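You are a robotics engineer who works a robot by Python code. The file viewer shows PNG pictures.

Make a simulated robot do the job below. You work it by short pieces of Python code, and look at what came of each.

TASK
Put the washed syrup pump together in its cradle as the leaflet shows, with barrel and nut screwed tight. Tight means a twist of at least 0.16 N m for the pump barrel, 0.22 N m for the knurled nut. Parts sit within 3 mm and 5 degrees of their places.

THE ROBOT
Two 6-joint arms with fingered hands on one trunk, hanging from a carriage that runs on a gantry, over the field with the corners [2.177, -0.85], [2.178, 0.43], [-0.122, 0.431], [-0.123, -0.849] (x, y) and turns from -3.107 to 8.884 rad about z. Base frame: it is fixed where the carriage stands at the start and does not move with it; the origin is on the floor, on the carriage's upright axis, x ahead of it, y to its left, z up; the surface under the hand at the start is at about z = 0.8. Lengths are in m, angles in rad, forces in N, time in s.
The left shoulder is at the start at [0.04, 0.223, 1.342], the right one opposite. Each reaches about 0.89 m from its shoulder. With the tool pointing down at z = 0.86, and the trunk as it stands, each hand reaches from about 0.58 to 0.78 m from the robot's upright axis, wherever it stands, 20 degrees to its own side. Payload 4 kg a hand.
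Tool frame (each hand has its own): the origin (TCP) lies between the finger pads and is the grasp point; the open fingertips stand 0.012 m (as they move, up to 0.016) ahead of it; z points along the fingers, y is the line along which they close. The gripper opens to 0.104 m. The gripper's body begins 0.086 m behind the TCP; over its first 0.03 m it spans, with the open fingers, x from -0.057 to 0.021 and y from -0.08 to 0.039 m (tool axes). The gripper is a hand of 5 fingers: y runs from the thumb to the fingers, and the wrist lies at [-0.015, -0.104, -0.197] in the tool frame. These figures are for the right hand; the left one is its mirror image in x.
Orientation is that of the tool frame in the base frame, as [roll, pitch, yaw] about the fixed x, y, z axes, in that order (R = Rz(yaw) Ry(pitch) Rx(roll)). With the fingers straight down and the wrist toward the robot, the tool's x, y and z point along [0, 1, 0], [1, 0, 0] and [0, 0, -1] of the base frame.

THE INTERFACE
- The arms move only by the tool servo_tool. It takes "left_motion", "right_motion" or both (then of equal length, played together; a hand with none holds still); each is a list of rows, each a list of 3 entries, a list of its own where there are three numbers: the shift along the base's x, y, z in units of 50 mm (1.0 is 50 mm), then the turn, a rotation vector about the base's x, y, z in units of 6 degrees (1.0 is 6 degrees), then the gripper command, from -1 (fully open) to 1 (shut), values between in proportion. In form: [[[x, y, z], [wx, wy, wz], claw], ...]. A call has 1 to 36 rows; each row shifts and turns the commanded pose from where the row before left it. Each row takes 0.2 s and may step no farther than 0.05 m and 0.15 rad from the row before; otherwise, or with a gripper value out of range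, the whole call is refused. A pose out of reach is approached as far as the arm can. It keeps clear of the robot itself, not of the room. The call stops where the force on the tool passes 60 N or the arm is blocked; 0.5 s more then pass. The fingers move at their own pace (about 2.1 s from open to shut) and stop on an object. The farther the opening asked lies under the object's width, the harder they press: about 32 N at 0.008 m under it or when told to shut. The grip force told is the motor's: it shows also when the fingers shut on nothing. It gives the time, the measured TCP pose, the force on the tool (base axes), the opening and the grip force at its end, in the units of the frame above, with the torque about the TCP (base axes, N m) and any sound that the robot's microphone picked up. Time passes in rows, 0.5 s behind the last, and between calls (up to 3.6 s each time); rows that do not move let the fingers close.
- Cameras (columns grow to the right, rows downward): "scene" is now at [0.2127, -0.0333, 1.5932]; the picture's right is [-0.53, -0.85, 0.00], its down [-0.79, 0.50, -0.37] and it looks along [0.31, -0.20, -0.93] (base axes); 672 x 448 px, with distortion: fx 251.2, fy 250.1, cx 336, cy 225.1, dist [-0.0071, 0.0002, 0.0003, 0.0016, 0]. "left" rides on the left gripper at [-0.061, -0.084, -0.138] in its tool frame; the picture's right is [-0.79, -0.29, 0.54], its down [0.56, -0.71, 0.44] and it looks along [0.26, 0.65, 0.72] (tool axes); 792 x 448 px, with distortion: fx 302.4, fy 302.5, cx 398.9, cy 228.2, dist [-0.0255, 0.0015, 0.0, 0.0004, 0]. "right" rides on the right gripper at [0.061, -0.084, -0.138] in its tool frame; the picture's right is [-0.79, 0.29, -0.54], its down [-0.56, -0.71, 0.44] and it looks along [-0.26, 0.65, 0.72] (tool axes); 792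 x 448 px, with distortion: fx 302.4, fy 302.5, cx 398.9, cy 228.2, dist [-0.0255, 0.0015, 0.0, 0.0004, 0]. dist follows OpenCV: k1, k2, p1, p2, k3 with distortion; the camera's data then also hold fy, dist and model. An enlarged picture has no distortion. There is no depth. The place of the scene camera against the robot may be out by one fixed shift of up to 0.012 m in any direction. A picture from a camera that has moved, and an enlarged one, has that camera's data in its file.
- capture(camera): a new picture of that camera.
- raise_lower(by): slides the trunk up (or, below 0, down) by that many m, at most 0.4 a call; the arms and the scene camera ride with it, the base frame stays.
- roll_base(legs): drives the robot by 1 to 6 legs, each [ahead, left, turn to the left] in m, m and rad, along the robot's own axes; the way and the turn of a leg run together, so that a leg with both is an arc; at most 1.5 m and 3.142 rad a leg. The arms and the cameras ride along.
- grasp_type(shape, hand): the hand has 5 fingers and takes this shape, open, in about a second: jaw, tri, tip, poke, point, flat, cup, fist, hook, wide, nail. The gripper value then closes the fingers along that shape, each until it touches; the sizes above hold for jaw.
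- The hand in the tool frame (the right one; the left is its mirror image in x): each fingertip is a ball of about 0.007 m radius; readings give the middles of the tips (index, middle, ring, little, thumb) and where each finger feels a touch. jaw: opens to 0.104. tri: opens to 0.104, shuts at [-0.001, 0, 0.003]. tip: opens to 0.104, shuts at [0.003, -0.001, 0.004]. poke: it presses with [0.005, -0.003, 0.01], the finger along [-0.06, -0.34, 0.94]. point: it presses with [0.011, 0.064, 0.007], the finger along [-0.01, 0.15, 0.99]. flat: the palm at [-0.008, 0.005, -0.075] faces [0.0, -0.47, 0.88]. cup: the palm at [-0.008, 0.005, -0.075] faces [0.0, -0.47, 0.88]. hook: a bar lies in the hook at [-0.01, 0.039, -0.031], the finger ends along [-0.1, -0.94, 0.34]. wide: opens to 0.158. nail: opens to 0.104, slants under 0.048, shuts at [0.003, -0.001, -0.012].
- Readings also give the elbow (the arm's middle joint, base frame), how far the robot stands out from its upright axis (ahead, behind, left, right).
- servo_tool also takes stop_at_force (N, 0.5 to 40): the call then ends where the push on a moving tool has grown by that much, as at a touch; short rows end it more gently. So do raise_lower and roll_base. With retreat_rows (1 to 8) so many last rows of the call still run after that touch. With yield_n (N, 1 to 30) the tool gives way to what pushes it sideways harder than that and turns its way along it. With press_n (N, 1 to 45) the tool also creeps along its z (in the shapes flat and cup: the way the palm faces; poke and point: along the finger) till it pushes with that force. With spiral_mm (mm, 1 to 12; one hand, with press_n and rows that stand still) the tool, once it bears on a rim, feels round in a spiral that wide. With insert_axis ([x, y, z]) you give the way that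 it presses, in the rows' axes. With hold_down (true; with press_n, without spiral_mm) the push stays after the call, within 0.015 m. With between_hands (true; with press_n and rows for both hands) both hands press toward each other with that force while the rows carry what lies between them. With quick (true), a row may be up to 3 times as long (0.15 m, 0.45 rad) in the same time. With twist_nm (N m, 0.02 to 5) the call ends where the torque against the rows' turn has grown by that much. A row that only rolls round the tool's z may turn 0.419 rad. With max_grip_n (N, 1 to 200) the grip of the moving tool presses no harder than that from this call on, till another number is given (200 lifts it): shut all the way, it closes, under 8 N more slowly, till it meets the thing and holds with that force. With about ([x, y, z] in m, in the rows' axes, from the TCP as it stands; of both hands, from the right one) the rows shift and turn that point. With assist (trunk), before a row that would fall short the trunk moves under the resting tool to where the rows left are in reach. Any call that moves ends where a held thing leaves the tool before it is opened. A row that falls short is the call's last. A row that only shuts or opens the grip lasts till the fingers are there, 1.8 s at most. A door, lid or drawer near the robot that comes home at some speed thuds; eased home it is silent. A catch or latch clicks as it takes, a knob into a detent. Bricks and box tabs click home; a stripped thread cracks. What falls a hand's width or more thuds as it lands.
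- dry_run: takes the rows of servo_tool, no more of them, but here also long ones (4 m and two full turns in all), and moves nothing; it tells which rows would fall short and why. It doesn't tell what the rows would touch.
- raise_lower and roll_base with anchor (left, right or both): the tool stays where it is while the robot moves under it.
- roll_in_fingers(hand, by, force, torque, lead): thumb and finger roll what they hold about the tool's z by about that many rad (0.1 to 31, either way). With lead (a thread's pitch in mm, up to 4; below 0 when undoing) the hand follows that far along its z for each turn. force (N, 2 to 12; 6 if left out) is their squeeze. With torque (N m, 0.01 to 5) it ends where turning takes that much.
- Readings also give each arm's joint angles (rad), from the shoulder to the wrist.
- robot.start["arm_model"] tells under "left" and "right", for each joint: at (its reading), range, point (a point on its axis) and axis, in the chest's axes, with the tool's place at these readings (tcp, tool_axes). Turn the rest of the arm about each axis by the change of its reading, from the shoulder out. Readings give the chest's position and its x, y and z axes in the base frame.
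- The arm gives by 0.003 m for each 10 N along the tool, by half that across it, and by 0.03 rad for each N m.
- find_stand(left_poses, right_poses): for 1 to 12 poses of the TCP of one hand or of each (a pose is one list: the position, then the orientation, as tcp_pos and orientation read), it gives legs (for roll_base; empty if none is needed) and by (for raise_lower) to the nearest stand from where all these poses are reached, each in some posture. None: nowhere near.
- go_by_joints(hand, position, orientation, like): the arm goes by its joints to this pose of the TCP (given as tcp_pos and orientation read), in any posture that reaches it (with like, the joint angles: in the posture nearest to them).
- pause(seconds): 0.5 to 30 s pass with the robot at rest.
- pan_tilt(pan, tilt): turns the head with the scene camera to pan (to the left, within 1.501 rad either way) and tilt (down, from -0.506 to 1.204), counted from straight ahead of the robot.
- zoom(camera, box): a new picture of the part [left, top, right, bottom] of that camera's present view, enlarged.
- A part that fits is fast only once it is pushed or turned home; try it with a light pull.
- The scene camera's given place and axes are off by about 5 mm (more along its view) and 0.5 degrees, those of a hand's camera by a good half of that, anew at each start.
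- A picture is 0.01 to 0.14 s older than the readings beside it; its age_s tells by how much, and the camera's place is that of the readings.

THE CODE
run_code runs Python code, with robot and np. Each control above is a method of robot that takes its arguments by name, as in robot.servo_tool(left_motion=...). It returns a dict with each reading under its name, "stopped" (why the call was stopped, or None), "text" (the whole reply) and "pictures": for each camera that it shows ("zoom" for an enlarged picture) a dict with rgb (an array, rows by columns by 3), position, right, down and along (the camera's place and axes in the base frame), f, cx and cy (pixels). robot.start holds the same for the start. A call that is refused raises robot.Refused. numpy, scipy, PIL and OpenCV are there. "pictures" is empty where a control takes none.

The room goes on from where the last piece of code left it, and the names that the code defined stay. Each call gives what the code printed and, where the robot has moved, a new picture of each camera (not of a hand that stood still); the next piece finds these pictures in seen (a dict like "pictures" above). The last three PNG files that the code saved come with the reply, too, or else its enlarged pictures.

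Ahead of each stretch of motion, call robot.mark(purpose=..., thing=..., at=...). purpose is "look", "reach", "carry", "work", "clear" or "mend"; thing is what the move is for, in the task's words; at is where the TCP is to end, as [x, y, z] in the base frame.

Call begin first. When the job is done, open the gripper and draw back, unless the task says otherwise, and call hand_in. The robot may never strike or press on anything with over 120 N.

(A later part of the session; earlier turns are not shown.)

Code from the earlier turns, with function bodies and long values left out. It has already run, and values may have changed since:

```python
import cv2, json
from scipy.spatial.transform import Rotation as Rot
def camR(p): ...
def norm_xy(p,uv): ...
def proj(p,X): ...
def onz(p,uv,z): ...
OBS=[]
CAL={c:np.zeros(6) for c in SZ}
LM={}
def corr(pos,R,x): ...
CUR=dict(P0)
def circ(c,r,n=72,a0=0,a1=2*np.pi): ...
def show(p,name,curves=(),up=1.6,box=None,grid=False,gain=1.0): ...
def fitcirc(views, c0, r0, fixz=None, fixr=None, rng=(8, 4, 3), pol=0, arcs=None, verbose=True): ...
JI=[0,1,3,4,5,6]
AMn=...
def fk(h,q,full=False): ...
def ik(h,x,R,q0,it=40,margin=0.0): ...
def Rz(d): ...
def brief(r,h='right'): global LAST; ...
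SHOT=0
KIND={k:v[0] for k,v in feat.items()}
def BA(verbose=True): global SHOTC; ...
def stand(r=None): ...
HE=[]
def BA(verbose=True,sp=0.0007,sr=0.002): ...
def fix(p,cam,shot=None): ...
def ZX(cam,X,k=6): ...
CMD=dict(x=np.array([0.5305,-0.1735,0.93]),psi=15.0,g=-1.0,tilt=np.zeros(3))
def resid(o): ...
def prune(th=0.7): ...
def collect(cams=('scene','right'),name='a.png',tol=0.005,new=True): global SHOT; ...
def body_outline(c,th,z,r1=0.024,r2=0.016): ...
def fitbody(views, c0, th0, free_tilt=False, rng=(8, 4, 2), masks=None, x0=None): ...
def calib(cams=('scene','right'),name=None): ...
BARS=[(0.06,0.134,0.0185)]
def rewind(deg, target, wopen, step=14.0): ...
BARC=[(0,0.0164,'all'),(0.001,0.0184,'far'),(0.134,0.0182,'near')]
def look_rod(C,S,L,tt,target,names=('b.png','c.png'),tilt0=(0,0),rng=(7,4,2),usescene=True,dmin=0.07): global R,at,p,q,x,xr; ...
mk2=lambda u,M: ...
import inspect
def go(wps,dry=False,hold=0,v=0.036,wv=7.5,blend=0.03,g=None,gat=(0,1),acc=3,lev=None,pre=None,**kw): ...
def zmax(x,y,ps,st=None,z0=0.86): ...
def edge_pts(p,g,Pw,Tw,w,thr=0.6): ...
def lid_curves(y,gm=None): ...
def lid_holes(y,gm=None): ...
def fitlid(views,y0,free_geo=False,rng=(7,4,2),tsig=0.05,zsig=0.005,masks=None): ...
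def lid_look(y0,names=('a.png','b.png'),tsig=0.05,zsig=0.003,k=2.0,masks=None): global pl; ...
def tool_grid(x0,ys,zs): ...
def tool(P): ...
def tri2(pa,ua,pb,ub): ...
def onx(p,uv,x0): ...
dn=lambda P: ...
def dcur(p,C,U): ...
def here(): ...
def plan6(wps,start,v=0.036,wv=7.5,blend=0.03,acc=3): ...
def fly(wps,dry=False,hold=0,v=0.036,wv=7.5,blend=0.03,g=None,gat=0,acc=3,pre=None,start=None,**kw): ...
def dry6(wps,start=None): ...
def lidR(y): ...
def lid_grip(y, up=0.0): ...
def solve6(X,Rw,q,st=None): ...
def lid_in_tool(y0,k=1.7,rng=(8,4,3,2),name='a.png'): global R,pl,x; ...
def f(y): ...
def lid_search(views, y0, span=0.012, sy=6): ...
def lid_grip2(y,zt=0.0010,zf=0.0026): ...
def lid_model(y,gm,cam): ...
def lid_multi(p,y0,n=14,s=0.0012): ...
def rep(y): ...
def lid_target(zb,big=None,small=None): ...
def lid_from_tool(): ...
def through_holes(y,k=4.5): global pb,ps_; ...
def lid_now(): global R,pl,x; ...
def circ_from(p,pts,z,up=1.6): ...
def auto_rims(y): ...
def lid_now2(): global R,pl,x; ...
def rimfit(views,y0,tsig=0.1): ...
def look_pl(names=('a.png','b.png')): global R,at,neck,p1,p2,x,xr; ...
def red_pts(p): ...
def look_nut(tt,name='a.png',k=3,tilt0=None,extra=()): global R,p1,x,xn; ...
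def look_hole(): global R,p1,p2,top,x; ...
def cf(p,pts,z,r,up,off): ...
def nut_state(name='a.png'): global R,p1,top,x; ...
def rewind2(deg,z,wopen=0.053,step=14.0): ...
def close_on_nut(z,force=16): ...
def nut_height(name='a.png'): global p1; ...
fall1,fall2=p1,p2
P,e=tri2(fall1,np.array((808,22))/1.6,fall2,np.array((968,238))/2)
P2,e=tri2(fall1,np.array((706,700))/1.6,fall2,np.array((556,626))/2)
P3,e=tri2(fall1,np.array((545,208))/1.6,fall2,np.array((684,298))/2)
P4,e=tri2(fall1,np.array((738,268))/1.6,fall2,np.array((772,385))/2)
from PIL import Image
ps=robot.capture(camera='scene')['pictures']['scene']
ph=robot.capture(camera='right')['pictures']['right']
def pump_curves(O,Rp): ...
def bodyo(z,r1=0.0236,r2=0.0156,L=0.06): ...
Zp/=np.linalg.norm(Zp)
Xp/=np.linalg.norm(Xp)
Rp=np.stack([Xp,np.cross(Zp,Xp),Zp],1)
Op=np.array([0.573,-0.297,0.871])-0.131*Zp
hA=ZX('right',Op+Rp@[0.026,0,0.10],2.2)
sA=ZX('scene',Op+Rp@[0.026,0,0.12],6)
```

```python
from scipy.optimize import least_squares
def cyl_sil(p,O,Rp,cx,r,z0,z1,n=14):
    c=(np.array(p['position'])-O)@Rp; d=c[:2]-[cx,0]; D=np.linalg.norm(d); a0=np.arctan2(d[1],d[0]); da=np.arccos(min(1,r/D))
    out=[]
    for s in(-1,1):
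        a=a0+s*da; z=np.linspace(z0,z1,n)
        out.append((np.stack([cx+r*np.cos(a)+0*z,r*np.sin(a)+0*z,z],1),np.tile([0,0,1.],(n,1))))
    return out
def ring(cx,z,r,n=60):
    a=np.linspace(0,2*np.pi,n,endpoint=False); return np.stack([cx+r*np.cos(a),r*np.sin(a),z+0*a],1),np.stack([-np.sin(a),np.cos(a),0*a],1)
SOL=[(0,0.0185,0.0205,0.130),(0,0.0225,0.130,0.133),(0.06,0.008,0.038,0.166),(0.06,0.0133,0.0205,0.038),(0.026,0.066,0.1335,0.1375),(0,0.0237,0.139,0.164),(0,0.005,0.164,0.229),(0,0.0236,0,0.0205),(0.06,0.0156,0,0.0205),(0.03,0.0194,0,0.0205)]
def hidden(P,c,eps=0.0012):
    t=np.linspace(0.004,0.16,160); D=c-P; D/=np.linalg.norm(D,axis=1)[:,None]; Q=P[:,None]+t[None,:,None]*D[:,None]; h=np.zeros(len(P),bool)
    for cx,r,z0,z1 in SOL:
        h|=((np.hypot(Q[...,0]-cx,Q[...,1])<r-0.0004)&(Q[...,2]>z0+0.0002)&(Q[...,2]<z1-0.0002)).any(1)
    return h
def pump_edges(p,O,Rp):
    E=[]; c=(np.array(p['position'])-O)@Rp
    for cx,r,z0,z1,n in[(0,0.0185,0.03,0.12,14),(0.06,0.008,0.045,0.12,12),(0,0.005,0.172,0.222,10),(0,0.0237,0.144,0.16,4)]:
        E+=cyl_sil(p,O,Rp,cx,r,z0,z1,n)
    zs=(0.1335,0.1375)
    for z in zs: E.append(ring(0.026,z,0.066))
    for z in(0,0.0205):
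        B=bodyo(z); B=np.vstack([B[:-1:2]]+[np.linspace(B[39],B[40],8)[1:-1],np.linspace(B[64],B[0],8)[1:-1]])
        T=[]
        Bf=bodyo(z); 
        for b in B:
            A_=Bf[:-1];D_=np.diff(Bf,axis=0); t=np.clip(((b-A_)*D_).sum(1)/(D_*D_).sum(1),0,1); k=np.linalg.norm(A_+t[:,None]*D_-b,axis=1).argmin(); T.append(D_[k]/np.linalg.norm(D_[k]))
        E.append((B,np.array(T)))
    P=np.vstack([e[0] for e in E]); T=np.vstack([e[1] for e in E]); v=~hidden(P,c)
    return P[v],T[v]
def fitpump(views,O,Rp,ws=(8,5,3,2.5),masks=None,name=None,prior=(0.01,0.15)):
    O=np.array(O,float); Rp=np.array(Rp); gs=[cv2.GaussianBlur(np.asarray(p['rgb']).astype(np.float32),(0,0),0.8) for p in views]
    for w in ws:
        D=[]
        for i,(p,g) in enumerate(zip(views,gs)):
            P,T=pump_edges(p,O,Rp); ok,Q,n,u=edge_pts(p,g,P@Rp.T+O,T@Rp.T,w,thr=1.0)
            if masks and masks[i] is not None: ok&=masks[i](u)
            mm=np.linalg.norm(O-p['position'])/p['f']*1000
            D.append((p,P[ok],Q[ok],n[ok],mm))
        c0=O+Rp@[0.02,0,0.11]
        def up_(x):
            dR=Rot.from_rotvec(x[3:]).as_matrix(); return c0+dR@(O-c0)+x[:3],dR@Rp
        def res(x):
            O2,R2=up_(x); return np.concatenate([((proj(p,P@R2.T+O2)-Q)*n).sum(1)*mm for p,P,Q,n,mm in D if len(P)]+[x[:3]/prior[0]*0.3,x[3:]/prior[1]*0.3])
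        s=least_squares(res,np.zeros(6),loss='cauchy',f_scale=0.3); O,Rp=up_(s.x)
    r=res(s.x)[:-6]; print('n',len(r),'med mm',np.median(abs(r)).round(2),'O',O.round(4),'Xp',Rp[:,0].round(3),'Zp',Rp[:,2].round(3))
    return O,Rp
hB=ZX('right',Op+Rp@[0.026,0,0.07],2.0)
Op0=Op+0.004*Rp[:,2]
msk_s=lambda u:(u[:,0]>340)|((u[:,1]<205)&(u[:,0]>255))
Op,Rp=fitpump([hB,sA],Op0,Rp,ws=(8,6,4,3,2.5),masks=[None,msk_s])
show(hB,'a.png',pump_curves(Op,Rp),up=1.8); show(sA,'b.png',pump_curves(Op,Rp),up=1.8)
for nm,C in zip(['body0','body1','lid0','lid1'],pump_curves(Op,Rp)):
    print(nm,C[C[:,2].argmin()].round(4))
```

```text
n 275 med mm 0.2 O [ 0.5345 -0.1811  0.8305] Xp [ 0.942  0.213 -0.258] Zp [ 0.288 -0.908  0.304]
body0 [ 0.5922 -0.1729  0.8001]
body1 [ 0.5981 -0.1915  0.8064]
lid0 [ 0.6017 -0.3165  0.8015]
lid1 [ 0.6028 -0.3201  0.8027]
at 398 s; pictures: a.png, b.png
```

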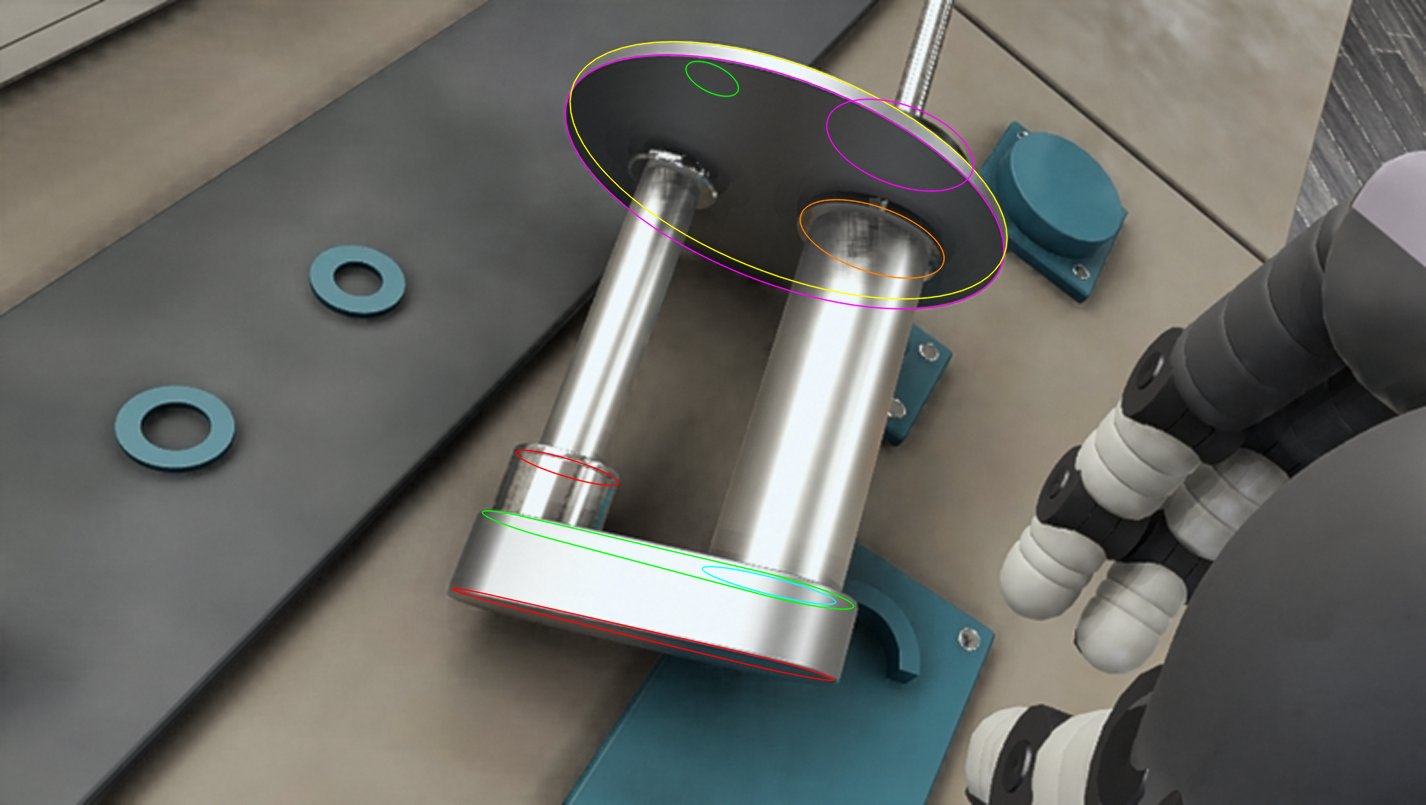

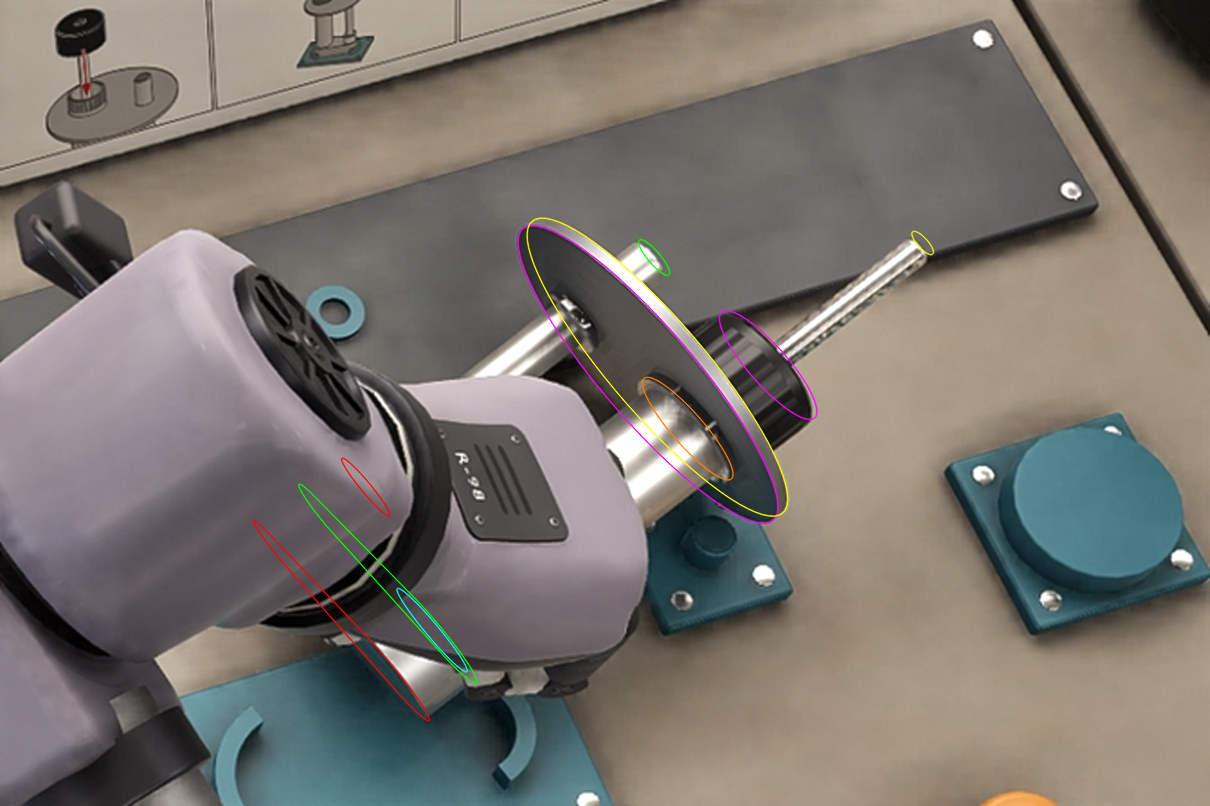

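```python
def rot(ax,deg): return Rot.from_rotvec(np.array(ax,float)/np.linalg.norm(ax)*np.radians(deg)).as_matrix()
Rseat=np.array([[0,-1,0],[1,0,0],[0,0,1.]]).T; Oseat=np.array([0.509,-0.144,0.8105])
def tool_in_pump(a,Zg=0.110,deep=0.003):
    a=np.radians(a); z=np.array([np.sin(a),-np.cos(a),0]); y=np.array([np.cos(a),np.sin(a),0]); x=np.cross(y,z)
    return np.array([0,0,Zg])+deep*z,np.stack([x,y,z],1)
def pump_path(n1=8,n2=8):
    out=[]; piv=np.array([0.06-0.002,-0.0155,0]); Pw=Op+Rp@piv
    Xa=Rp[:,0]; th=np.degrees(np.arctan2(Rp[2,1],Rp[2,2]))
    for t in np.linspace(0,1,n1):
        R=Rp@rot([1,0,0],-th*t); out.append((Pw-R@piv,R))
    O1,R1=out[-1]; yaw=np.degrees(np.arctan2(R1[1,0],R1[0,0]))
    for t in np.linspace(0,1,n2):
        R=Rz(yaw+(-90-yaw)*t); O=O1*(1-t)+Oseat*t; O[2]=0.835; out.append((O,R))
    out.append((Oseat,Rseat)); return out
PP=pump_path(); print(PP[7][0],PP[7][1].round(3))
qL=np.array(LAST['left_joint angles'])
def solveH(h,X,Rw,q,st,it=60):
    H=Rz(st[3]).T; return ik(h,H@(np.array(X)-np.array(st[:3])),H@Rw,q,it)
def jm(h,q): 
    r=AMn[h]['rng'][JI]; return np.minimum(q[JI]-r[:,0],r[:,1]-q[JI]).min()
def trypath(st,a,q0=None,h='left',PP=PP):
    t,Rt=tool_in_pump(a); q=qL if q0 is None else q0; Q=[]
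    for i,(O,R) in enumerate(PP):
        q2,e=solveH(h,O+R@t,R@Rt,q,st,80 if i==0 else 30)
        if e>1e-3: return i,Q
        q=q2; Q.append(q)
    return len(PP),Q
import time,itertools
t0=time.time(); res=[]
for hd in(15,-10,-35,-60):
  for x in(-0.1,0.05,0.2,0.3):
    for y in(-0.35,-0.2,-0.05,0.1,0.25):
      for z in(1.44,1.3):
        st=[x,y,z,hd]; n,Q=trypath(st,10)
        if n>=8: res.append((n,round(min(jm('left',q) for q in Q),2),round(np.abs(np.diff(Q,axis=0)).max(),2),st))
print(time.time()-t0)
for r in sorted(res,reverse=True)[:40]: print(r)
```

```text
[ 0.5285 -0.1716  0.8162] [[ 0.942 -0.221  0.252]
 [ 0.213  0.975  0.057]
 [-0.258  0.     0.966]]
7.707830429077148
(12, np.float64(0.24), np.float64(0.57), [-0.1, -0.35, 1.3, -10])
(12, np.float64(0.12), np.float64(0.76), [0.05, -0.35, 1.44, -10])
(9, np.float64(0.28), np.float64(0.51), [-0.1, -0.35, 1.44, -10])
(8, np.float64(0.19), np.float64(0.36), [-0.1, -0.05, 1.3, -35])
(8, np.float64(0.04), np.float64(0.31), [0.05, -0.35, 1.3, -10])
at 398 s; pictures: none, as the robot has not moved
```

```python
rng_=np.random.default_rng(0)
def allsol(h,X,Rw,st,n=24):
    S=[]
    for _ in range(n):
        r=AMn[h]['rng']; q0=r[:,0]+(r[:,1]-r[:,0])*rng_.uniform(0.1,0.9,7); q0[2]=0
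        q,e=solveH(h,X,Rw,q0,st,60)
        if e<3e-4 and not any(np.abs(q-s).max()<0.05 for s in S): S.append(q)
    return S
t,Rt=tool_in_pump(10)
for st in([-0.1,-0.35,1.3,-10],[0.05,-0.1,1.4,-35],[0.2,0.1,1.4,-60],[0.05,-0.3,1.4,0]):
    print('stand',st)
    for i in(0,7,11,16):
        O,R=PP[i]; S=allsol('left',O+R@t,R@Rt,st)
        print('  ',i,[s[JI].round(2).tolist() for s in S])
```

```text
stand [-0.1, -0.35, 1.3, -10]
   0 [[0.48, -0.16, 1.31, -0.19, -1.17, 0.62]]
   7 [[0.11, 0.38, 1.56, 1.28, -0.48, 0.84]]
   11 [[0.71, 0.48, 0.56, 1.95, -1.54, -0.23], [0.92, 0.47, 0.17, 1.85, -1.62, -0.41]]
   16 []
stand [0.05, -0.1, 1.4, -35]
   0 [[0.11, -0.36, 1.37, -0.72, -0.97, 1.2], [0.09, -0.1, 1.6, 2.76, 1.14, -2.09]]
   7 [[-0.39, 0.18, 1.81, 2.13, 0.12, -0.2], [-0.35, 0.23, 1.53, -2.65, -0.21, -1.63]]
   11 [[-0.24, 0.49, 1.53, 2.37, -0.75, -0.41], [-0.21, 0.27, 1.21, -0.78, 0.93, 2.43]]
   16 []
stand [0.2, 0.1, 1.4, -60]
   0 [[0.11, -0.29, 1.57, 2.36, 1.3, -1.66]]
   7 [[-0.43, -0.23, 1.45, -2.33, -0.61, -2.25]]
   11 [[-0.48, 0.19, 1.75, 2.7, -0.37, -0.98]]
   16 [[-0.03, 0.33, 1.32, 1.97, -1.36, -0.27], [0.01, 0.23, 0.89, -1.21, 1.48, 2.49]]
stand [0.05, -0.3, 1.4, 0]
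   0 []
   7 [[-0.11, 0.1, 1.6, 1.42, -0.55, 0.35], [-0.07, 0.06, 1.18, -1.15, 0.6, 2.77]]
   11 [[0.31, 0.27, 1.01, 1.86, -1.45, -0.24], [0.37, 0.2, 0.51, -1.3, 1.53, 2.47]]
   16 []
at 398 s; pictures: none, as the robot has not moved
```

```python
PPf=pump_path(16,20)
def follow(h,poses,q,st,it=12):
    Q=[q]
    for X,Rw in poses:
        q2,e=solveH(h,X,Rw,Q[-1],st,it)
        if e>1e-3: break
        Q.append(q2)
    return np.array(Q)
t0=time.time(); res=[]
for a in(15,):
  t,Rt=tool_in_pump(a); TP=[(O+R@t,R@Rt) for O,R in PPf]
  for hd in(-20,-35,-50,-65,-80):
    for x in(-0.1,0.0,0.1,0.2):
      for y in(-0.35,-0.25,-0.15,-0.05,0.05,0.15,0.25,0.35):
        for z in(1.42,1.3,1.18):
          st=[x,y,z,hd]; sh=np.array([x,y,z])+Rz(hd)@[0.04,0.223,0]
          w0=TP[0][0]+TP[0][1]@[0.015,-0.104,-0.197]; w1=TP[-1][0]+TP[-1][1]@[0.015,-0.104,-0.197]
          if max(np.linalg.norm(w0-sh),np.linalg.norm(w1-sh))>0.72: continue
          for seed in([0.3,0.3,0,1.2,1.9,-1.3,-0.2],[0.2,0.2,0,1.0,-1.2,1.4,2.4]):
            q,e=solveH('left',*TP[-1],np.array(seed),st,40)
            if e>1e-3: continue
            Q=follow('left',TP[::-1][1:],q,st)
            res.append((len(Q),round(min(jm('left',q) for q in Q),2),round(np.abs(np.diff(Q,axis=0)).max(),2) if len(Q)>1 else 0,round(np.abs(Q[:,5]).min(),2),a,st,Q[0][JI].round(2).tolist(),Q[-1][JI].round(2).tolist()))
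print(time.time()-t0,len(TP))
for r in sorted(res,key=lambda r:(-r[0],r[2]))[:25]: print(r)
```

```text
20.348129749298096 37
(37, np.float64(0.05), np.float64(0.28), np.float64(0.8), 15, [0.2, -0.15, 1.42, -80], [-0.8, 0.44, 1.0, -0.49, 1.58, 1.91], [-0.72, 0.27, 2.19, 2.64, 1.42, -1.08])
(37, np.float64(0.12), np.float64(0.31), np.float64(0.45), 15, [0.2, -0.25, 1.42, -50], [-0.44, 0.54, 0.85, -0.96, 1.81, 2.12], [-0.67, 0.12, 2.17, 2.65, 1.07, -1.62])
(37, np.float64(0.12), np.float64(0.34), np.float64(0.58), 15, [0.2, -0.15, 1.42, -65], [-0.59, 0.48, 1.02, -0.74, 1.58, 2.11], [-0.57, 0.06, 2.14, 2.56, 1.26, -1.46])
(37, np.float64(0.13), np.float64(0.38), np.float64(0.34), 15, [0.0, 0.25, 1.18, -65], [0.47, 0.61, 1.21, 2.07, -1.31, 0.17], [0.9, -0.13, 0.81, -0.71, -1.42, 1.64])
(37, np.float64(0.06), np.float64(0.38), np.float64(0.79), 15, [0.2, -0.05, 1.42, -80], [-0.67, 0.43, 1.12, -0.53, 1.4, 2.06], [-0.44, 0.16, 2.06, 2.6, 1.49, -1.25])
(37, np.float64(0.06), np.float64(0.39), np.float64(0.36), 15, [0.2, 0.25, 1.42, -80], [0.07, 0.28, 0.72, -0.87, 1.25, 2.34], [0.47, -0.03, 1.07, 2.43, 1.39, -1.24])
(37, np.float64(0.04), np.float64(0.42), np.float64(0.66), 15, [0.1, 0.05, 1.42, -80], [-0.29, 0.53, 0.75, -0.58, 1.53, 2.21], [-0.1, 0.37, 1.73, 2.83, 1.48, -1.26])
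(37, np.float64(0.1), np.float64(0.43), np.float64(0.32), 15, [0.2, -0.15, 1.42, -50], [-0.32, 0.43, 0.96, -1.05, 1.68, 2.28], [-0.46, -0.17, 2.05, 2.5, 1.07, -1.81])
(37, np.float64(0.0), np.float64(0.43), np.float64(0.76), 15, [0.1, -0.15, 1.42, -65], [-0.32, 0.58, 0.61, -0.76, 1.82, 2.11], [-0.44, 0.43, 2.01, 2.86, 1.32, -1.32])
(37, np.float64(0.15), np.float64(0.43), np.float64(0.48), 15, [0.1, 0.15, 1.42, -80], [-0.01, 0.47, 0.57, -0.72, 1.5, 2.28], [0.19, 0.24, 1.43, 2.71, 1.43, -1.34])
(37, np.float64(0.05), np.float64(0.43), np.float64(0.38), 15, [0.1, 0.15, 1.3, -80], [-0.37, 0.68, 1.3, -0.49, 1.13, 2.5], [0.21, 0.32, 1.77, 2.79, 1.76, -1.48])
(37, np.float64(0.03), np.float64(0.43), np.float64(0.65), 15, [0.2, 0.05, 1.42, -80], [-0.47, 0.4, 1.11, -0.63, 1.29, 2.2], [-0.16, 0.06, 1.85, 2.53, 1.51, -1.34])
(37, np.float64(0.04), np.float64(0.43), np.float64(0.48), 15, [0.2, 0.15, 1.42, -80], [-0.23, 0.35, 0.98, -0.75, 1.24, 2.31], [0.13, 0.0, 1.55, 2.47, 1.49, -1.34])
(37, np.float64(0.04), np.float64(0.44), np.float64(0.27), 15, [0.1, 0.35, 1.18, -80], [0.2, 0.76, 1.51, 2.19, -0.89, 0.2], [0.94, -0.06, 0.74, -0.71, -1.52, 1.83])
(37, np.float64(0.0), np.float64(0.46), np.float64(0.53), 15, [0.2, -0.05, 1.42, -65], [-0.42, 0.4, 1.06, -0.85, 1.46, 2.26], [-0.32, -0.11, 1.97, 2.43, 1.29, -1.58])
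(37, np.float64(0.01), np.float64(0.53), np.float64(0.28), 15, [0.0, 0.15, 1.18, -50], [0.52, 0.43, 1.25, 1.93, -1.5, 0.23], [0.76, -0.36, 1.02, -0.83, -1.4, 1.45])
(37, np.float64(0.13), np.float64(0.54), np.float64(0.62), 15, [0.1, -0.05, 1.42, -65], [-0.18, 0.51, 0.68, -0.84, 1.68, 2.24], [-0.18, 0.21, 1.85, 2.72, 1.35, -1.5])
(37, np.float64(0.12), np.float64(0.56), np.float64(0.36), 15, [0.1, 0.15, 1.42, -65], [0.4, 0.33, 0.15, -1.12, 1.62, 2.21], [0.37, -0.05, 1.21, 2.47, 1.26, -1.48])
(37, np.float64(0.21), np.float64(0.57), np.float64(0.21), 15, [-0.1, 0.05, 1.18, -50], [0.73, 0.61, 0.75, 2.01, -1.79, 0.01], [0.7, -0.1, 1.23, -0.58, -1.43, 1.26])
(37, np.float64(0.21), np.float64(0.59), np.float64(0.46), 15, [0.1, 0.05, 1.42, -65], [0.04, 0.42, 0.58, -0.96, 1.61, 2.31], [0.08, 0.05, 1.6, 2.58, 1.33, -1.55])
(37, np.float64(0.09), np.float64(0.66), np.float64(0.21), 15, [0.0, 0.05, 1.18, -50], [0.29, 0.68, 1.44, 2.2, -1.45, 0.19], [0.53, -0.31, 1.49, -0.79, -1.51, 1.21])
(37, np.float64(0.06), np.float64(0.67), np.float64(0.48), 15, [0.1, -0.15, 1.42, -50], [0.02, 0.5, 0.49, -1.13, 1.89, 2.2], [-0.26, 0.14, 1.91, 2.74, 1.19, -1.73])
(37, np.float64(0.17), np.float64(0.88), np.float64(0.4), 15, [0.1, -0.05, 1.42, -50], [0.16, 0.39, 0.47, -1.22, 1.78, 2.28], [-0.04, -0.08, 1.71, 2.56, 1.18, -1.79])
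(37, np.float64(0.04), np.float64(0.9), np.float64(0.38), 15, [0.1, 0.05, 1.42, -50], [0.44, 0.27, 0.14, -1.36, 1.72, 2.19], [0.2, -0.22, 1.4, 2.39, 1.15, -1.71])
(37, np.float64(0.04), np.float64(1.06), np.float64(0.2), 15, [0.2, -0.25, 1.42, -35], [-0.14, 0.46, 0.76, -1.29, 1.93, 2.24], [-0.54, -0.08, 2.08, 2.69, 0.94, -2.02])
at 398 s; pictures: none, as the robot has not moved
```

```python
t0=time.time(); res=[]
for a in(10,):
  t,Rt=tool_in_pump(a,deep=0); TP=[(O+R@t,R@Rt) for O,R in PPf]
  for hd in(-45,-55,-65,-75):
    for x in(-0.11,-0.05,0.0,0.05):
      for y in(0.0,0.07,0.14,0.21,0.28):
        for z in(1.28,1.22,1.16,1.10):
            st=[x,y,z,hd]
            q,e=solveH('left',*TP[-1],np.array([0.3,0.3,0,1.2,1.9,-1.3,-0.2]),st,40)
            if e>1e-3: continue
            Q=follow('left',TP[::-1][1:],q,st)
            if len(Q)==len(TP): res.append((round(min(jm('left',q) for q in Q),2),round(np.abs(np.diff(Q,axis=0)).max(),2),round(np.abs(Q[:,5]).min(),2),round(Q[:,3].min(),2),a,st,Q[0][JI].round(2).tolist(),Q[-1][JI].round(2).tolist()))
print(time.time()-t0,len(res))
for r in sorted(res,key=lambda r:-(min(r[0],0.25)+min(r[2],0.45)+0.3*min(r[3],0.8)))[:20]: print([float(v) for v in r[:4]],r[4:])
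```

```text
9.943783283233643 34
[0.25, 0.35, 0.41, 1.16] (10, [-0.05, 0.14, 1.1, -55], [0.66, 0.63, 1.16, 2.09, -1.61, 0.31], [0.89, -0.15, 1.17, -0.57, -1.63, 1.29])
[0.2, 0.31, 0.56, 0.72] (10, [0.0, 0.28, 1.1, -65], [0.66, 0.58, 1.18, 2.0, -1.42, 0.33], [1.11, -0.13, 0.72, -0.6, -1.52, 1.57])
[0.25, 0.38, 0.36, 0.98] (10, [-0.05, 0.14, 1.16, -55], [0.67, 0.57, 0.98, 2.03, -1.67, 0.14], [0.81, -0.15, 1.12, -0.57, -1.51, 1.35])
[0.25, 0.37, 0.4, 0.65] (10, [0.0, 0.28, 1.16, -65], [0.67, 0.54, 1.0, 1.97, -1.47, 0.16], [1.05, -0.12, 0.65, -0.61, -1.4, 1.64])
[0.35, 0.3, 0.5, 0.48] (10, [-0.05, 0.28, 1.1, -65], [0.87, 0.58, 0.81, 1.94, -1.58, 0.19], [1.23, -0.05, 0.48, -0.54, -1.38, 1.59])
[0.17, 0.29, 0.56, 0.74] (10, [-0.05, 0.21, 1.1, -55], [0.86, 0.47, 0.89, 1.89, -1.65, 0.23], [1.1, -0.19, 0.74, -0.59, -1.46, 1.46])
[0.15, 0.4, 0.4, 1.25] (10, [0.0, 0.14, 1.16, -55], [0.47, 0.58, 1.3, 2.08, -1.52, 0.24], [0.73, -0.25, 1.25, -0.67, -1.57, 1.34])
[0.09, 0.26, 0.57, 1.13] (10, [-0.05, 0.07, 1.1, -45], [0.72, 0.5, 1.13, 2.02, -1.74, 0.33], [0.84, -0.29, 1.26, -0.62, -1.62, 1.16])
[0.22, 0.41, 0.38, 0.54] (10, [-0.05, 0.21, 1.16, -55], [0.96, 0.42, 0.54, 1.8, -1.72, -0.02], [1.04, -0.19, 0.66, -0.6, -1.35, 1.53])
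[0.12, 0.32, 0.39, 0.95] (10, [-0.05, 0.07, 1.16, -45], [0.73, 0.46, 0.95, 1.94, -1.8, 0.15], [0.75, -0.28, 1.22, -0.62, -1.5, 1.22])
[0.12, 0.38, 0.39, 0.8] (10, [0.05, 0.28, 1.16, -65], [0.51, 0.51, 1.29, 1.97, -1.34, 0.27], [0.96, -0.21, 0.8, -0.67, -1.49, 1.64])
[0.05, 0.32, 0.56, 0.86] (10, [0.05, 0.28, 1.1, -65], [0.53, 0.56, 1.43, 1.97, -1.29, 0.43], [1.03, -0.21, 0.86, -0.67, -1.6, 1.57])
[0.31, 0.54, 0.24, 1.14] (10, [0.0, 0.21, 1.16, -65], [0.43, 0.7, 1.26, 2.18, -1.39, 0.19], [0.8, -0.09, 1.14, -0.59, -1.58, 1.47])
[0.25, 0.56, 0.24, 1.18] (10, [0.0, 0.21, 1.1, -65], [0.44, 0.78, 1.4, 2.22, -1.33, 0.32], [0.89, -0.09, 1.18, -0.59, -1.7, 1.4])
[0.03, 0.33, 0.44, 1.3] (10, [0.0, 0.14, 1.1, -55], [0.49, 0.64, 1.43, 2.13, -1.46, 0.38], [0.82, -0.25, 1.3, -0.67, -1.69, 1.27])
[0.15, 0.41, 0.32, 1.23] (10, [0.05, 0.21, 1.16, -65], [0.3, 0.7, 1.49, 2.17, -1.25, 0.25], [0.74, -0.19, 1.23, -0.68, -1.63, 1.47])
[0.39, 0.63, 0.21, 1.05] (10, [-0.05, 0.21, 1.1, -65], [0.6, 0.75, 1.13, 2.17, -1.5, 0.26], [0.95, -0.0, 1.05, -0.5, -1.62, 1.4])
[0.09, 0.44, 0.36, 0.86] (10, [0.0, 0.21, 1.16, -55], [0.67, 0.42, 1.08, 1.9, -1.56, 0.21], [0.93, -0.27, 0.86, -0.68, -1.44, 1.51])
[0.0, 0.3, 0.51, 0.91] (10, [0.0, 0.21, 1.1, -55], [0.67, 0.46, 1.24, 1.93, -1.52, 0.37], [1.0, -0.28, 0.91, -0.67, -1.56, 1.45])
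[0.3, 0.65, 0.2, 0.94] (10, [-0.05, 0.21, 1.16, -65], [0.62, 0.69, 0.94, 2.11, -1.57, 0.1], [0.88, -0.0, 1.0, -0.5, -1.51, 1.47])
at 398 s; pictures: none, as the robot has not moved
```

```python
ST=[-0.05,0.14,1.13,-55]
t,Rt=tool_in_pump(10,deep=0); TP=[(O+R@t,R@Rt) for O,R in PPf]
q,e=solveH('left',*TP[-1],np.array([0.3,0.3,0,1.2,1.9,-1.3,-0.2]),ST,60); Q=follow('left',TP[::-1][1:],q,ST)[::-1]
H=Rz(ST[3])
for i in range(0,len(Q),3):
    x,R,P,A=fk('left',Q[i],True); W=P@H.T+ST[:3]
    print(i,Q[i][JI].round(2),'tcp',TP[i][0].round(3),'elbow',W[2].round(3),'wrist',W[4].round(3),'cam',(TP[i][0]+TP[i][1]@[-0.061,-0.084,-0.138]).round(3))
p=fix(CUR['scene'],'scene')
for nm,uv in dict(disc=(544/2,437/2),tray=(563/2,535/2),cup=(463/2,472/2),jug=(440/2,402/2),pegA=(657/2,414/2),leafL=(707/2,358/2),leafR=(893/2,308/2)).items(): print(nm,onz(p,np.array(uv),0.81).round(3))
for z in(1.0,1.05,1.07,1.1): print(z,onz(p,np.array([689/2,203/2]),z).round(3),onz(p,np.array([913/2,151/2]),z).round(3))
```

```text
0 [ 0.85 -0.15  1.15 -0.57 -1.57  1.32] tcp [ 0.566 -0.281  0.864] elbow [ 0.272 -0.02   0.928] wrist [ 0.463 -0.233  1.056] cam [ 0.504 -0.315  1.021]
3 [ 0.72 -0.13  1.43 -0.52 -1.52  1.4 ] tcp [ 0.569 -0.265  0.886] elbow [0.261 0.007 0.893] wrist [ 0.451 -0.181  1.057] cam [ 0.499 -0.266  1.044]
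6 [ 0.58 -0.11  1.65 -0.47 -1.42  1.53] tcp [ 0.569 -0.244  0.904] elbow [0.247 0.039 0.861] wrist [ 0.436 -0.131  1.045] cam [ 0.49  -0.213  1.055]
9 [ 0.44 -0.09  1.82 -0.45 -1.27  1.69] tcp [ 0.567 -0.219  0.917] elbow [0.229 0.077 0.832] wrist [ 0.42  -0.086  1.021] cam [ 0.477 -0.16   1.052]
12 [ 0.28 -0.07  1.92 -0.48 -1.05  1.91] tcp [ 0.562 -0.192  0.923] elbow [0.207 0.12  0.808] wrist [ 0.402 -0.05   0.986] cam [ 0.462 -0.11   1.037]
15 [ 0.13 -0.05  1.94 -0.62 -0.79  2.25] tcp [ 0.556 -0.165  0.923] elbow [0.183 0.164 0.793] wrist [ 0.384 -0.024  0.943] cam [ 0.444 -0.066  1.009]
18 [ 0.05 -0.01  2.   -0.49 -0.53  2.  ] tcp [ 0.526 -0.169  0.945] elbow [0.18  0.195 0.788] wrist [0.383 0.003 0.93 ] cam [ 0.416 -0.051  1.006]
21 [ 0.01  0.25  2.08  0.08 -0.51  1.75] tcp [ 0.523 -0.164  0.945] elbow [0.244 0.257 0.797] wrist [0.434 0.04  0.93 ] cam [ 0.45  -0.02   1.006]
24 [-0.01  0.55  2.07  0.73 -0.41  1.46] tcp [ 0.52  -0.16   0.945] elbow [0.319 0.315 0.836] wrist [0.492 0.061 0.93 ] cam [ 0.49  -0.001  1.006]
27 [ 0.07  0.81  1.94  1.7  -0.45  0.79] tcp [ 0.517 -0.156  0.945] elbow [0.387 0.341 0.896] wrist [0.552 0.065 0.93 ] cam [0.532 0.005 1.006]
30 [ 0.26  0.81  1.67  2.11 -0.86  0.43] tcp [ 0.514 -0.151  0.945] elbow [0.411 0.304 0.908] wrist [0.609 0.051 0.93 ] cam [ 0.574 -0.001  1.006]
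33 [ 0.49  0.7   1.37  2.13 -1.32  0.34] tcp [ 0.511 -0.147  0.945] elbow [0.423 0.24  0.912] wrist [0.658 0.021 0.93 ] cam [ 0.61  -0.019  1.006]
36 [ 0.65  0.6   1.08  2.06 -1.64  0.23] tcp [ 0.509 -0.144  0.92 ] elbow [0.428 0.185 0.923] wrist [ 0.685 -0.007  0.906] cam [ 0.63  -0.037  0.981]
disc [0.703 0.252 0.81 ]
tray [0.505 0.26  0.81 ]
cup [0.679 0.412 0.81 ]
jug [0.841 0.433 0.81 ]
pegA [0.683 0.031 0.81 ]
leafL [ 0.773 -0.104  0.81 ]
leafR [ 0.769 -0.521  0.81 ]
1.0 [ 0.991 -0.133  1.   ] [ 0.986 -0.59   1.   ]
1.05 [ 0.939 -0.114  1.05 ] [ 0.934 -0.539  1.05 ]
1.07 [ 0.918 -0.107  1.07 ] [ 0.913 -0.518  1.07 ]
1.1 [ 0.887 -0.095  1.1  ] [ 0.882 -0.487  1.1  ]
at 398 s; pictures: none, as the robot has not moved
```

```python
def clear_tab(P):
    # distance of a point to the table with low things on it (top 0.83, edge x=0.385)
    dx=np.maximum(0.385-P[...,0],0); dz=np.maximum(P[...,2]-0.825,0); return np.hypot(dx,dz)
def armclear(h,Q,st):
    H=Rz(st[3]); m=1
    for q in Q:
        W=fk(h,q,True)[2]@H.T+st[:3]
        m=min(m,clear_tab(W[2])-0.07,min(clear_tab(W[2]+(W[4]-W[2])*s)-0.045 for s in(0.3,0.5,0.7)))
    return m
t0=time.time(); res=[]
a=12; t,Rt=tool_in_pump(a,deep=0); TP=[(O+R@t,R@Rt) for O,R in PPf]
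for br,seed,zs,xs,ys in(('A',[0.3,0.3,0,1.2,1.9,-1.3,-0.2],(1.26,1.21,1.16),(-0.11,-0.06,0.0),(0.0,0.07,0.14,0.21,0.28)),('B',[0.2,0.2,0,1.0,-1.2,1.4,2.4],(1.44,1.39,1.34),(0.05,0.1,0.15,0.2),(-0.2,-0.12,-0.04,0.04,0.12))):
  for hd in(-45,-53,-61,-69,-77):
    for x in xs:
      for y in ys:
        for z in zs:
            st=[x,y,z,hd]
            q,e=solveH('left',*TP[-1],np.array(seed),st,40)
            if e>1e-3: continue
            Q=follow('left',TP[::-1][1:],q,st)
            if len(Q)==len(TP): res.append((round(min(jm('left',q) for q in Q),2),round(np.abs(np.diff(Q[1:],axis=0)).max(),2),round(np.abs(Q[:,5]).min(),2),round(Q[:,3].min(),2),round(armclear('left',Q,np.array(st)),3),br,st,Q[0][JI].round(2).tolist(),Q[-1][JI].round(2).tolist()))
print(time.time()-t0,len(res))
for b in 'AB':
  for r in sorted([r for r in res if r[5]==b],key=lambda r:-(1.5*min(r[0],0.2)+min(r[2],0.45)+0.3*min(r[3],0.8)+5*min(r[4],0.05)))[:9]: print([float(v) for v in r[:5]],r[5:])
```

```text
26.035463094711304 112
[0.22, 0.39, 0.42, 0.9, 0.008] ('A', [-0.06, 0.14, 1.16, -53], [0.73, 0.53, 0.9, 1.97, -1.68, 0.12], [0.85, -0.18, 1.04, -0.62, -1.46, 1.37])
[0.16, 0.62, 0.2, 0.87, 0.053] ('A', [-0.06, 0.0, 1.21, -45], [0.63, 0.56, 0.87, 2.01, -1.85, 0.01], [0.55, -0.2, 1.41, -0.58, -1.45, 1.16])
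[0.13, 0.32, 0.4, 0.92, 0.019] ('A', [-0.06, 0.07, 1.16, -45], [0.74, 0.47, 0.92, 1.94, -1.78, 0.14], [0.76, -0.27, 1.19, -0.65, -1.47, 1.23])
[0.19, 0.76, 0.2, 1.07, 0.039] ('A', [-0.06, 0.0, 1.16, -45], [0.59, 0.62, 1.07, 2.11, -1.78, 0.17], [0.62, -0.21, 1.47, -0.59, -1.56, 1.1])
[0.31, 0.38, 0.35, 0.82, -0.003] ('A', [-0.06, 0.21, 1.16, -61], [0.75, 0.59, 0.82, 2.0, -1.61, 0.08], [0.95, -0.07, 0.84, -0.58, -1.42, 1.5])
[0.14, 0.63, 0.23, 0.6, 0.045] ('A', [-0.06, 0.07, 1.21, -45], [0.84, 0.42, 0.6, 1.82, -1.84, -0.09], [0.7, -0.26, 1.11, -0.65, -1.36, 1.29])
[0.11, 0.83, 0.15, 1.29, 0.046] ('A', [0.0, 0.07, 1.21, -53], [0.33, 0.65, 1.29, 2.18, -1.53, 0.1], [0.52, -0.24, 1.45, -0.69, -1.5, 1.28])
[0.21, 0.39, 0.42, 1.02, -0.035] ('A', [0.0, 0.21, 1.16, -61], [0.5, 0.6, 1.25, 2.07, -1.41, 0.22], [0.85, -0.18, 1.02, -0.67, -1.51, 1.49])
[0.06, 0.77, 0.19, 1.29, 0.05] ('A', [0.0, 0.0, 1.21, -45], [0.37, 0.59, 1.29, 2.14, -1.66, 0.13], [0.44, -0.34, 1.56, -0.72, -1.47, 1.13])
[0.16, 0.44, 0.65, 0.74, 0.104] ('B', [0.15, -0.04, 1.44, -69], [-0.27, 0.46, 0.74, -0.83, 1.64, 2.18], [-0.26, 0.16, 1.88, 2.7, 1.35, -1.43])
[0.18, 0.44, 0.55, 0.62, 0.1] ('B', [0.15, 0.12, 1.44, -77], [-0.05, 0.4, 0.62, -0.83, 1.51, 2.25], [0.1, 0.12, 1.53, 2.65, 1.4, -1.36])
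[0.18, 0.35, 0.4, 0.77, 0.106] ('B', [0.2, -0.2, 1.44, -53], [-0.34, 0.48, 0.77, -1.04, 1.8, 2.11], [-0.57, 0.06, 2.08, 2.67, 1.09, -1.64])
[0.14, 0.27, 0.72, 0.89, 0.115] ('B', [0.2, -0.12, 1.44, -77], [-0.63, 0.44, 0.89, -0.63, 1.61, 1.98], [-0.6, 0.23, 2.1, 2.69, 1.36, -1.18])
[0.13, 0.3, 0.59, 0.89, 0.11] ('B', [0.2, -0.12, 1.44, -69], [-0.51, 0.45, 0.89, -0.77, 1.62, 2.08], [-0.52, 0.11, 2.06, 2.63, 1.29, -1.38])
[0.14, 0.43, 0.67, 0.75, 0.103] ('B', [0.15, 0.04, 1.44, -77], [-0.25, 0.45, 0.75, -0.73, 1.54, 2.2], [-0.13, 0.2, 1.76, 2.72, 1.43, -1.33])
[0.13, 0.28, 0.52, 0.79, 0.111] ('B', [0.2, -0.2, 1.44, -61], [-0.48, 0.49, 0.79, -0.88, 1.77, 2.03], [-0.64, 0.17, 2.12, 2.68, 1.16, -1.43])
[0.15, 0.51, 0.51, 0.66, 0.101] ('B', [0.15, -0.04, 1.44, -61], [-0.11, 0.41, 0.66, -1.02, 1.68, 2.23], [-0.18, 0.01, 1.82, 2.61, 1.26, -1.6])
[0.12, 0.31, 0.46, 0.87, 0.105] ('B', [0.2, -0.12, 1.44, -61], [-0.38, 0.43, 0.87, -0.93, 1.66, 2.16], [-0.45, -0.01, 2.02, 2.58, 1.2, -1.57])
at 398 s; pictures: none, as the robot has not moved
```

```python
class Arm:
    def __init__(s,h,g): s.h=h; s.g=g; s.HE=[] if h=='left' else HE; s.tm=np.array([0.0611*(1 if h=='right' else -1),-0.0836,-0.138]); s.k=h+'_motion'
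    def pose(s,r=None): return pose(r,s.h)
    def campose(s):
        p=CUR[s.h]; pos,Rc=corr(np.array(p['position'],float),camR(p),SHOTC.get((s.h,SHOT),np.zeros(6)))
        Rm=Rot.from_matrix([h[1] for h in s.HE]).mean().as_matrix(); Rt=Rc@Rm.T; return pos-Rt@s.tm,Rt
    def here(s):
        x,R=s.campose(); x2,R2=s.pose(); return x,Rot.from_matrix([R,R2]).mean().as_matrix()
    def calib(s,name=None,sp=0.0007,sr=0.002):
        collect(('scene',s.h),name)
        for o in OBS:
            if o['shot']==SHOT and o['cam']==s.h and 'screw' in KIND[o['name']]:
                X=LM[o['name']]; pz=ZX(s.h,X); raw=pz['raw']; u0=o['n']*raw['f']+[raw['cx'],raw['cy']]; X0=onz(pz,u0,X[2])
                c=fitcirc([pz],X0,0.0035,fixz=X[2],fixr=0.00345,rng=(9,5,3),verbose=False); o['n']=norm_xy(raw,proj(pz,c[:3]))
        BA(False); 
        if prune(): BA(False)
        x,R=s.pose(); p=CUR[s.h]; s.HE.append((R.T@(p['position']-x),R.T@camR(p)))
        print('obs',[(o['cam'][0],o['name'],round(resid(o),1)) for o in OBS if o['shot']==SHOT]); print('CAL',(CAL[s.h]*1000).round(1),'shot',{k[0]:(v*1000).round(1).tolist() for k,v in SHOTC.items() if k[1]==SHOT})
        xc,Rc=s.campose(); print('tcp by cam',xc.round(4),'read',x,'rot diff',np.degrees(Rot.from_matrix(Rc@R.T).as_rotvec()).round(2))
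    def ok(s,rows):
        t=robot.dry_run(**{s.k:rows[:36]})['text']; return t.startswith('every row is in reach'),t
    def rows(s,P,start,gs=None):
        px,pR=start; rows=[]
        for i,(x_,R_) in enumerate(P):
            rows.append([((np.array(x_)-px)/0.05).round(5).tolist(),(np.degrees(Rot.from_matrix(R_@pR.T).as_rotvec())/6).round(5).tolist(),float(s.g if gs is None else gs[i])]); px,pR=np.array(x_),R_
        return rows
    def run(s,rows,dry=False,**kw):
        ok,t=s.ok(rows)
        if dry: print(len(rows),'rows',t.split('\n')[0]); return ok
        assert ok,t
        assert len(rows)<=36,len(rows)
        r=brief(robot.servo_tool(**{s.k:rows},**kw),s.h); s.g=rows[-1][2]; return r
    def fly(s,wps,dry=False,hold=0,v=0.036,wv=7.5,blend=0.03,g=None,gat=0,acc=3,pre=None,start=None,**kw):
        start=start or s.here(); P,fr=plan6(wps,start,v,wv,blend,acc); g0=s.g if pre is None else pre
        rows=s.rows(P,start,[g if(g is not None and f_>=gat) else g0 for f_ in fr])
        if pre is not None: rows=[[[0,0,0],[0,0,0],float(pre)]]+rows
        rows+=[[[0,0,0],[0,0,0],rows[-1][2]]]*hold
        return s.run(rows,dry,**kw)
    def grip(s,g,n=1,**kw):
        r=s.run([[[0,0,0],[0,0,0],float(g)]]*n,**kw); print('    tips',r[s.h+'_fingertips']); return r
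    def nudge(s,d,rot=(0,0,0),n=3,hold=0,g=None,**kw):
        g=s.g if g is None else g
        return s.run([[(np.array(d,float)/n/0.05).round(5).tolist(),(np.array(rot,float)/n/6).round(5).tolist(),g]]*n+[[[0,0,0],[0,0,0],g]]*hold,**kw)
L=Arm('left',-1.0); Rr=Arm('right',CMD['g'])
a=12; t,Rt=tool_in_pump(a,deep=0); TP=[(O+R@t,R@Rt) for O,R in PPf]
Xg,Rg=TP[0]; Xs,Rs=TP[-1]
APP=[(Xg-d*Rg[:,2],Rg) for d in np.arange(0.02,0.30,0.02)]
OUT=[(Xs-d*Rs[:,2],Rs) for d in(0.02,0.04)]+[(Xs-0.04*Rs[:,2]+[0,d,0],Rs) for d in(0.03,0.06,0.09)]+[(Xs-0.04*Rs[:,2]+[0,0.09,d],Rs) for d in(0.03,0.06,0.1)]
for st in([0.15,-0.04,1.44,-69],[0.17,-0.04,1.44,-70],[0.18,-0.02,1.44,-72],[0.17,0.0,1.44,-70],[0.16,0.04,1.44,-73]):
    q,e=solveH('left',*TP[-1],np.array([0.2,0.2,0,1.0,-1.2,1.4,2.4]),st,60); Q=follow('left',TP[::-1][1:],q,st)[::-1]
    QA=follow('left',APP,Q[0],st); QO=follow('left',OUT,Q[-1],st)
    print(st,len(Q),'margin %.2f pitch %.2f elbow %.2f'%(min(jm('left',q) for q in Q),np.abs(Q[:,5]).min(),Q[:,3].min()),'app',len(QA)-1,QA[min(8,len(QA)-1)][JI].round(2),'out',len(QO)-1,QO[:,3].min().round(2))
print(Rg.round(3))
```

```text
[0.15, -0.04, 1.44, -69] 37 margin 0.16 pitch 0.65 elbow 0.74 app 6 [-0.33  0.34  2.29  2.85  1.7  -1.45] out 8 0.42
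[0.17, -0.04, 1.44, -70] 37 margin 0.14 pitch 0.64 elbow 0.82 app 8 [-0.37  0.35  2.45  2.84  1.83 -1.46] out 8 0.57
[0.18, -0.02, 1.44, -72] 37 margin 0.11 pitch 0.66 elbow 0.87 app 9 [-0.34  0.28  2.44  2.78  1.85 -1.5 ] out 8 0.66
[0.17, 0.0, 1.44, -70] 37 margin 0.11 pitch 0.63 elbow 0.81 app 10 [-0.26  0.21  2.38  2.74  1.82 -1.59] out 8 0.63
[0.16, 0.04, 1.44, -73] 37 margin 0.14 pitch 0.64 elbow 0.76 app 10 [-0.17  0.26  2.29  2.77  1.86 -1.55] out 8 0.57
[[-0.288  0.957  0.03 ]
 [ 0.908  0.283 -0.309]
 [-0.304 -0.062 -0.951]]
at 398 s; pictures: none, as the robot has not moved
```

```python
ST=[0.165,0.03,1.4425,-72]
q,e=solveH('left',*TP[-1],np.array([0.2,0.2,0,1.0,-1.2,1.4,2.4]),ST,60); Q=follow('left',TP[::-1][1:],q,ST)[::-1]
QA=follow('left',APP[:8],Q[0],ST); print(len(Q),len(QA),QA[-1].round(2))
s0=stand()
def to_old(X,R,ST=ST,s0=s0):
    D=Rz(s0[3]-ST[3]); return np.array(s0[:3])+D@(np.array(X)-ST[:3]),D@R
Xh,Rh=to_old(*APP[7]); print(Xh,Rot.from_matrix(Rh).as_euler('xyz'))
robot.mark(purpose='mend',thing='toppled pump',at=[float(v) for v in Xg])
r=brief(robot.grasp_type(shape='tri',hand='left'),'left')
r=brief(robot.go_by_joints(hand='left',position=[float(v) for v in Xh],orientation=[float(v) for v in Rot.from_matrix(Rh).as_euler('xyz')],like=[float(v) for v in QA[-1]]),'left')
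print(r['left_joint angles'],r['left_elbow'],r['chest position'],r['left_fingertips'])
```

```text
37 9 [-0.19  0.22  0.    2.31  2.74  1.84 -1.57]
[0.3316 0.4824 1.016 ] [-3.0769  0.309  -2.887 ]
t 398.9 stop None pos [0.596, 0.3938, 1.3122] psi 15.0 zaxis [-0.002 -0.    -1.   ] F [0.0, 0.1, 0.1] T [-0.03, 0.0, -0.03] w 0.1038 gf 0.0
t 404.0 stop None pos [0.3309, 0.481, 1.0171] psi 103.4 zaxis [ 0.31   0.013 -0.951] F [0.0, 0.0, 0.0] T [-0.01, 0.0, 0.01] w 0.1038 gf 0.1
[-0.19, 0.223, 0.0, 2.309, 2.749, 1.838, -1.571] [-0.0239, 0.3912, 1.107] [0.0472, 0.1002, 1.4433] [[-0.0111, 0.058, 0.0025], [0.0105, 0.0585, 0.0035], [0.0264, -0.0076, -0.0555], [0.0418, -0.0109, -0.0618], [-0.0003, -0.0595, 0.0028]]
at 404 s; pictures: scene, left
```

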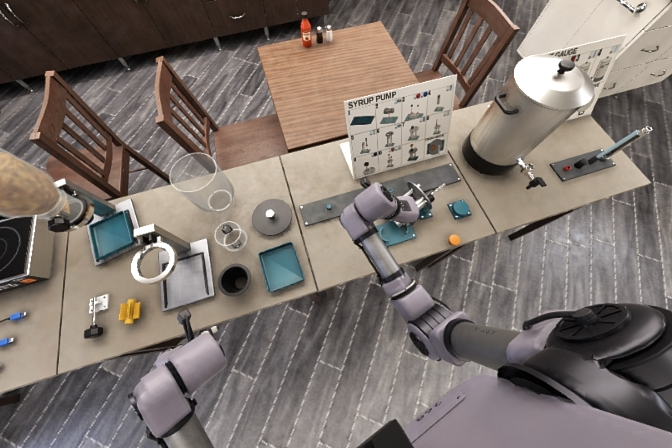

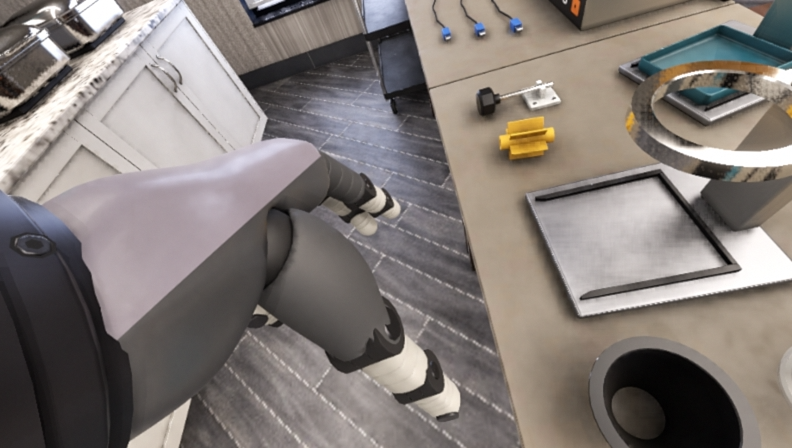

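```python
pl=seen['left']; psn=fix(seen['scene'],'scene')
print('ring',tri2(psn,(152,262),pl,(738,113)),'cup',tri2(psn,(234,279),pl,(677,405)))
s0=stand(); x0,R0l=L.pose()
P=[to_old(X,R,ST,s0) for X,R in [TP[0]]+TP[1::2]+[TP[-1]]+OUT[1::3]]
rows=L.rows(P,(x0,R0l)); print(len(rows)); print(robot.dry_run(left_motion=rows)['text'][:1200])
# base leg as an arc
hd=np.radians(LAST['robot x, y, heading'][2]*57.29578); print(LAST['robot x, y, heading'])
```

```text
ring (array([0.5922, 0.5919, 0.9773]), np.float64(0.006421227917704702)) cup (array([0.5046, 0.4141, 0.8579]), np.float64(0.004330709203708039))
23
left hand would fall short: row 10, 11 (row 10: the arm would meet the robot's body; short by 0.028 m and 0.209 rad; another posture of the arm reaches the last pose; with assist the robot looks for a place from which the rows are in reach)
left fingertips at the last pose, as now bent (base frame): [[0.202, 0.486, 1.031], [0.203, 0.485, 1.01], [0.128, 0.533, 0.994], [0.124, 0.54, 0.978], [0.085, 0.469, 1.02]]
[0.0495, 0.1023, 0.261]
at 404 s; pictures: scene
```

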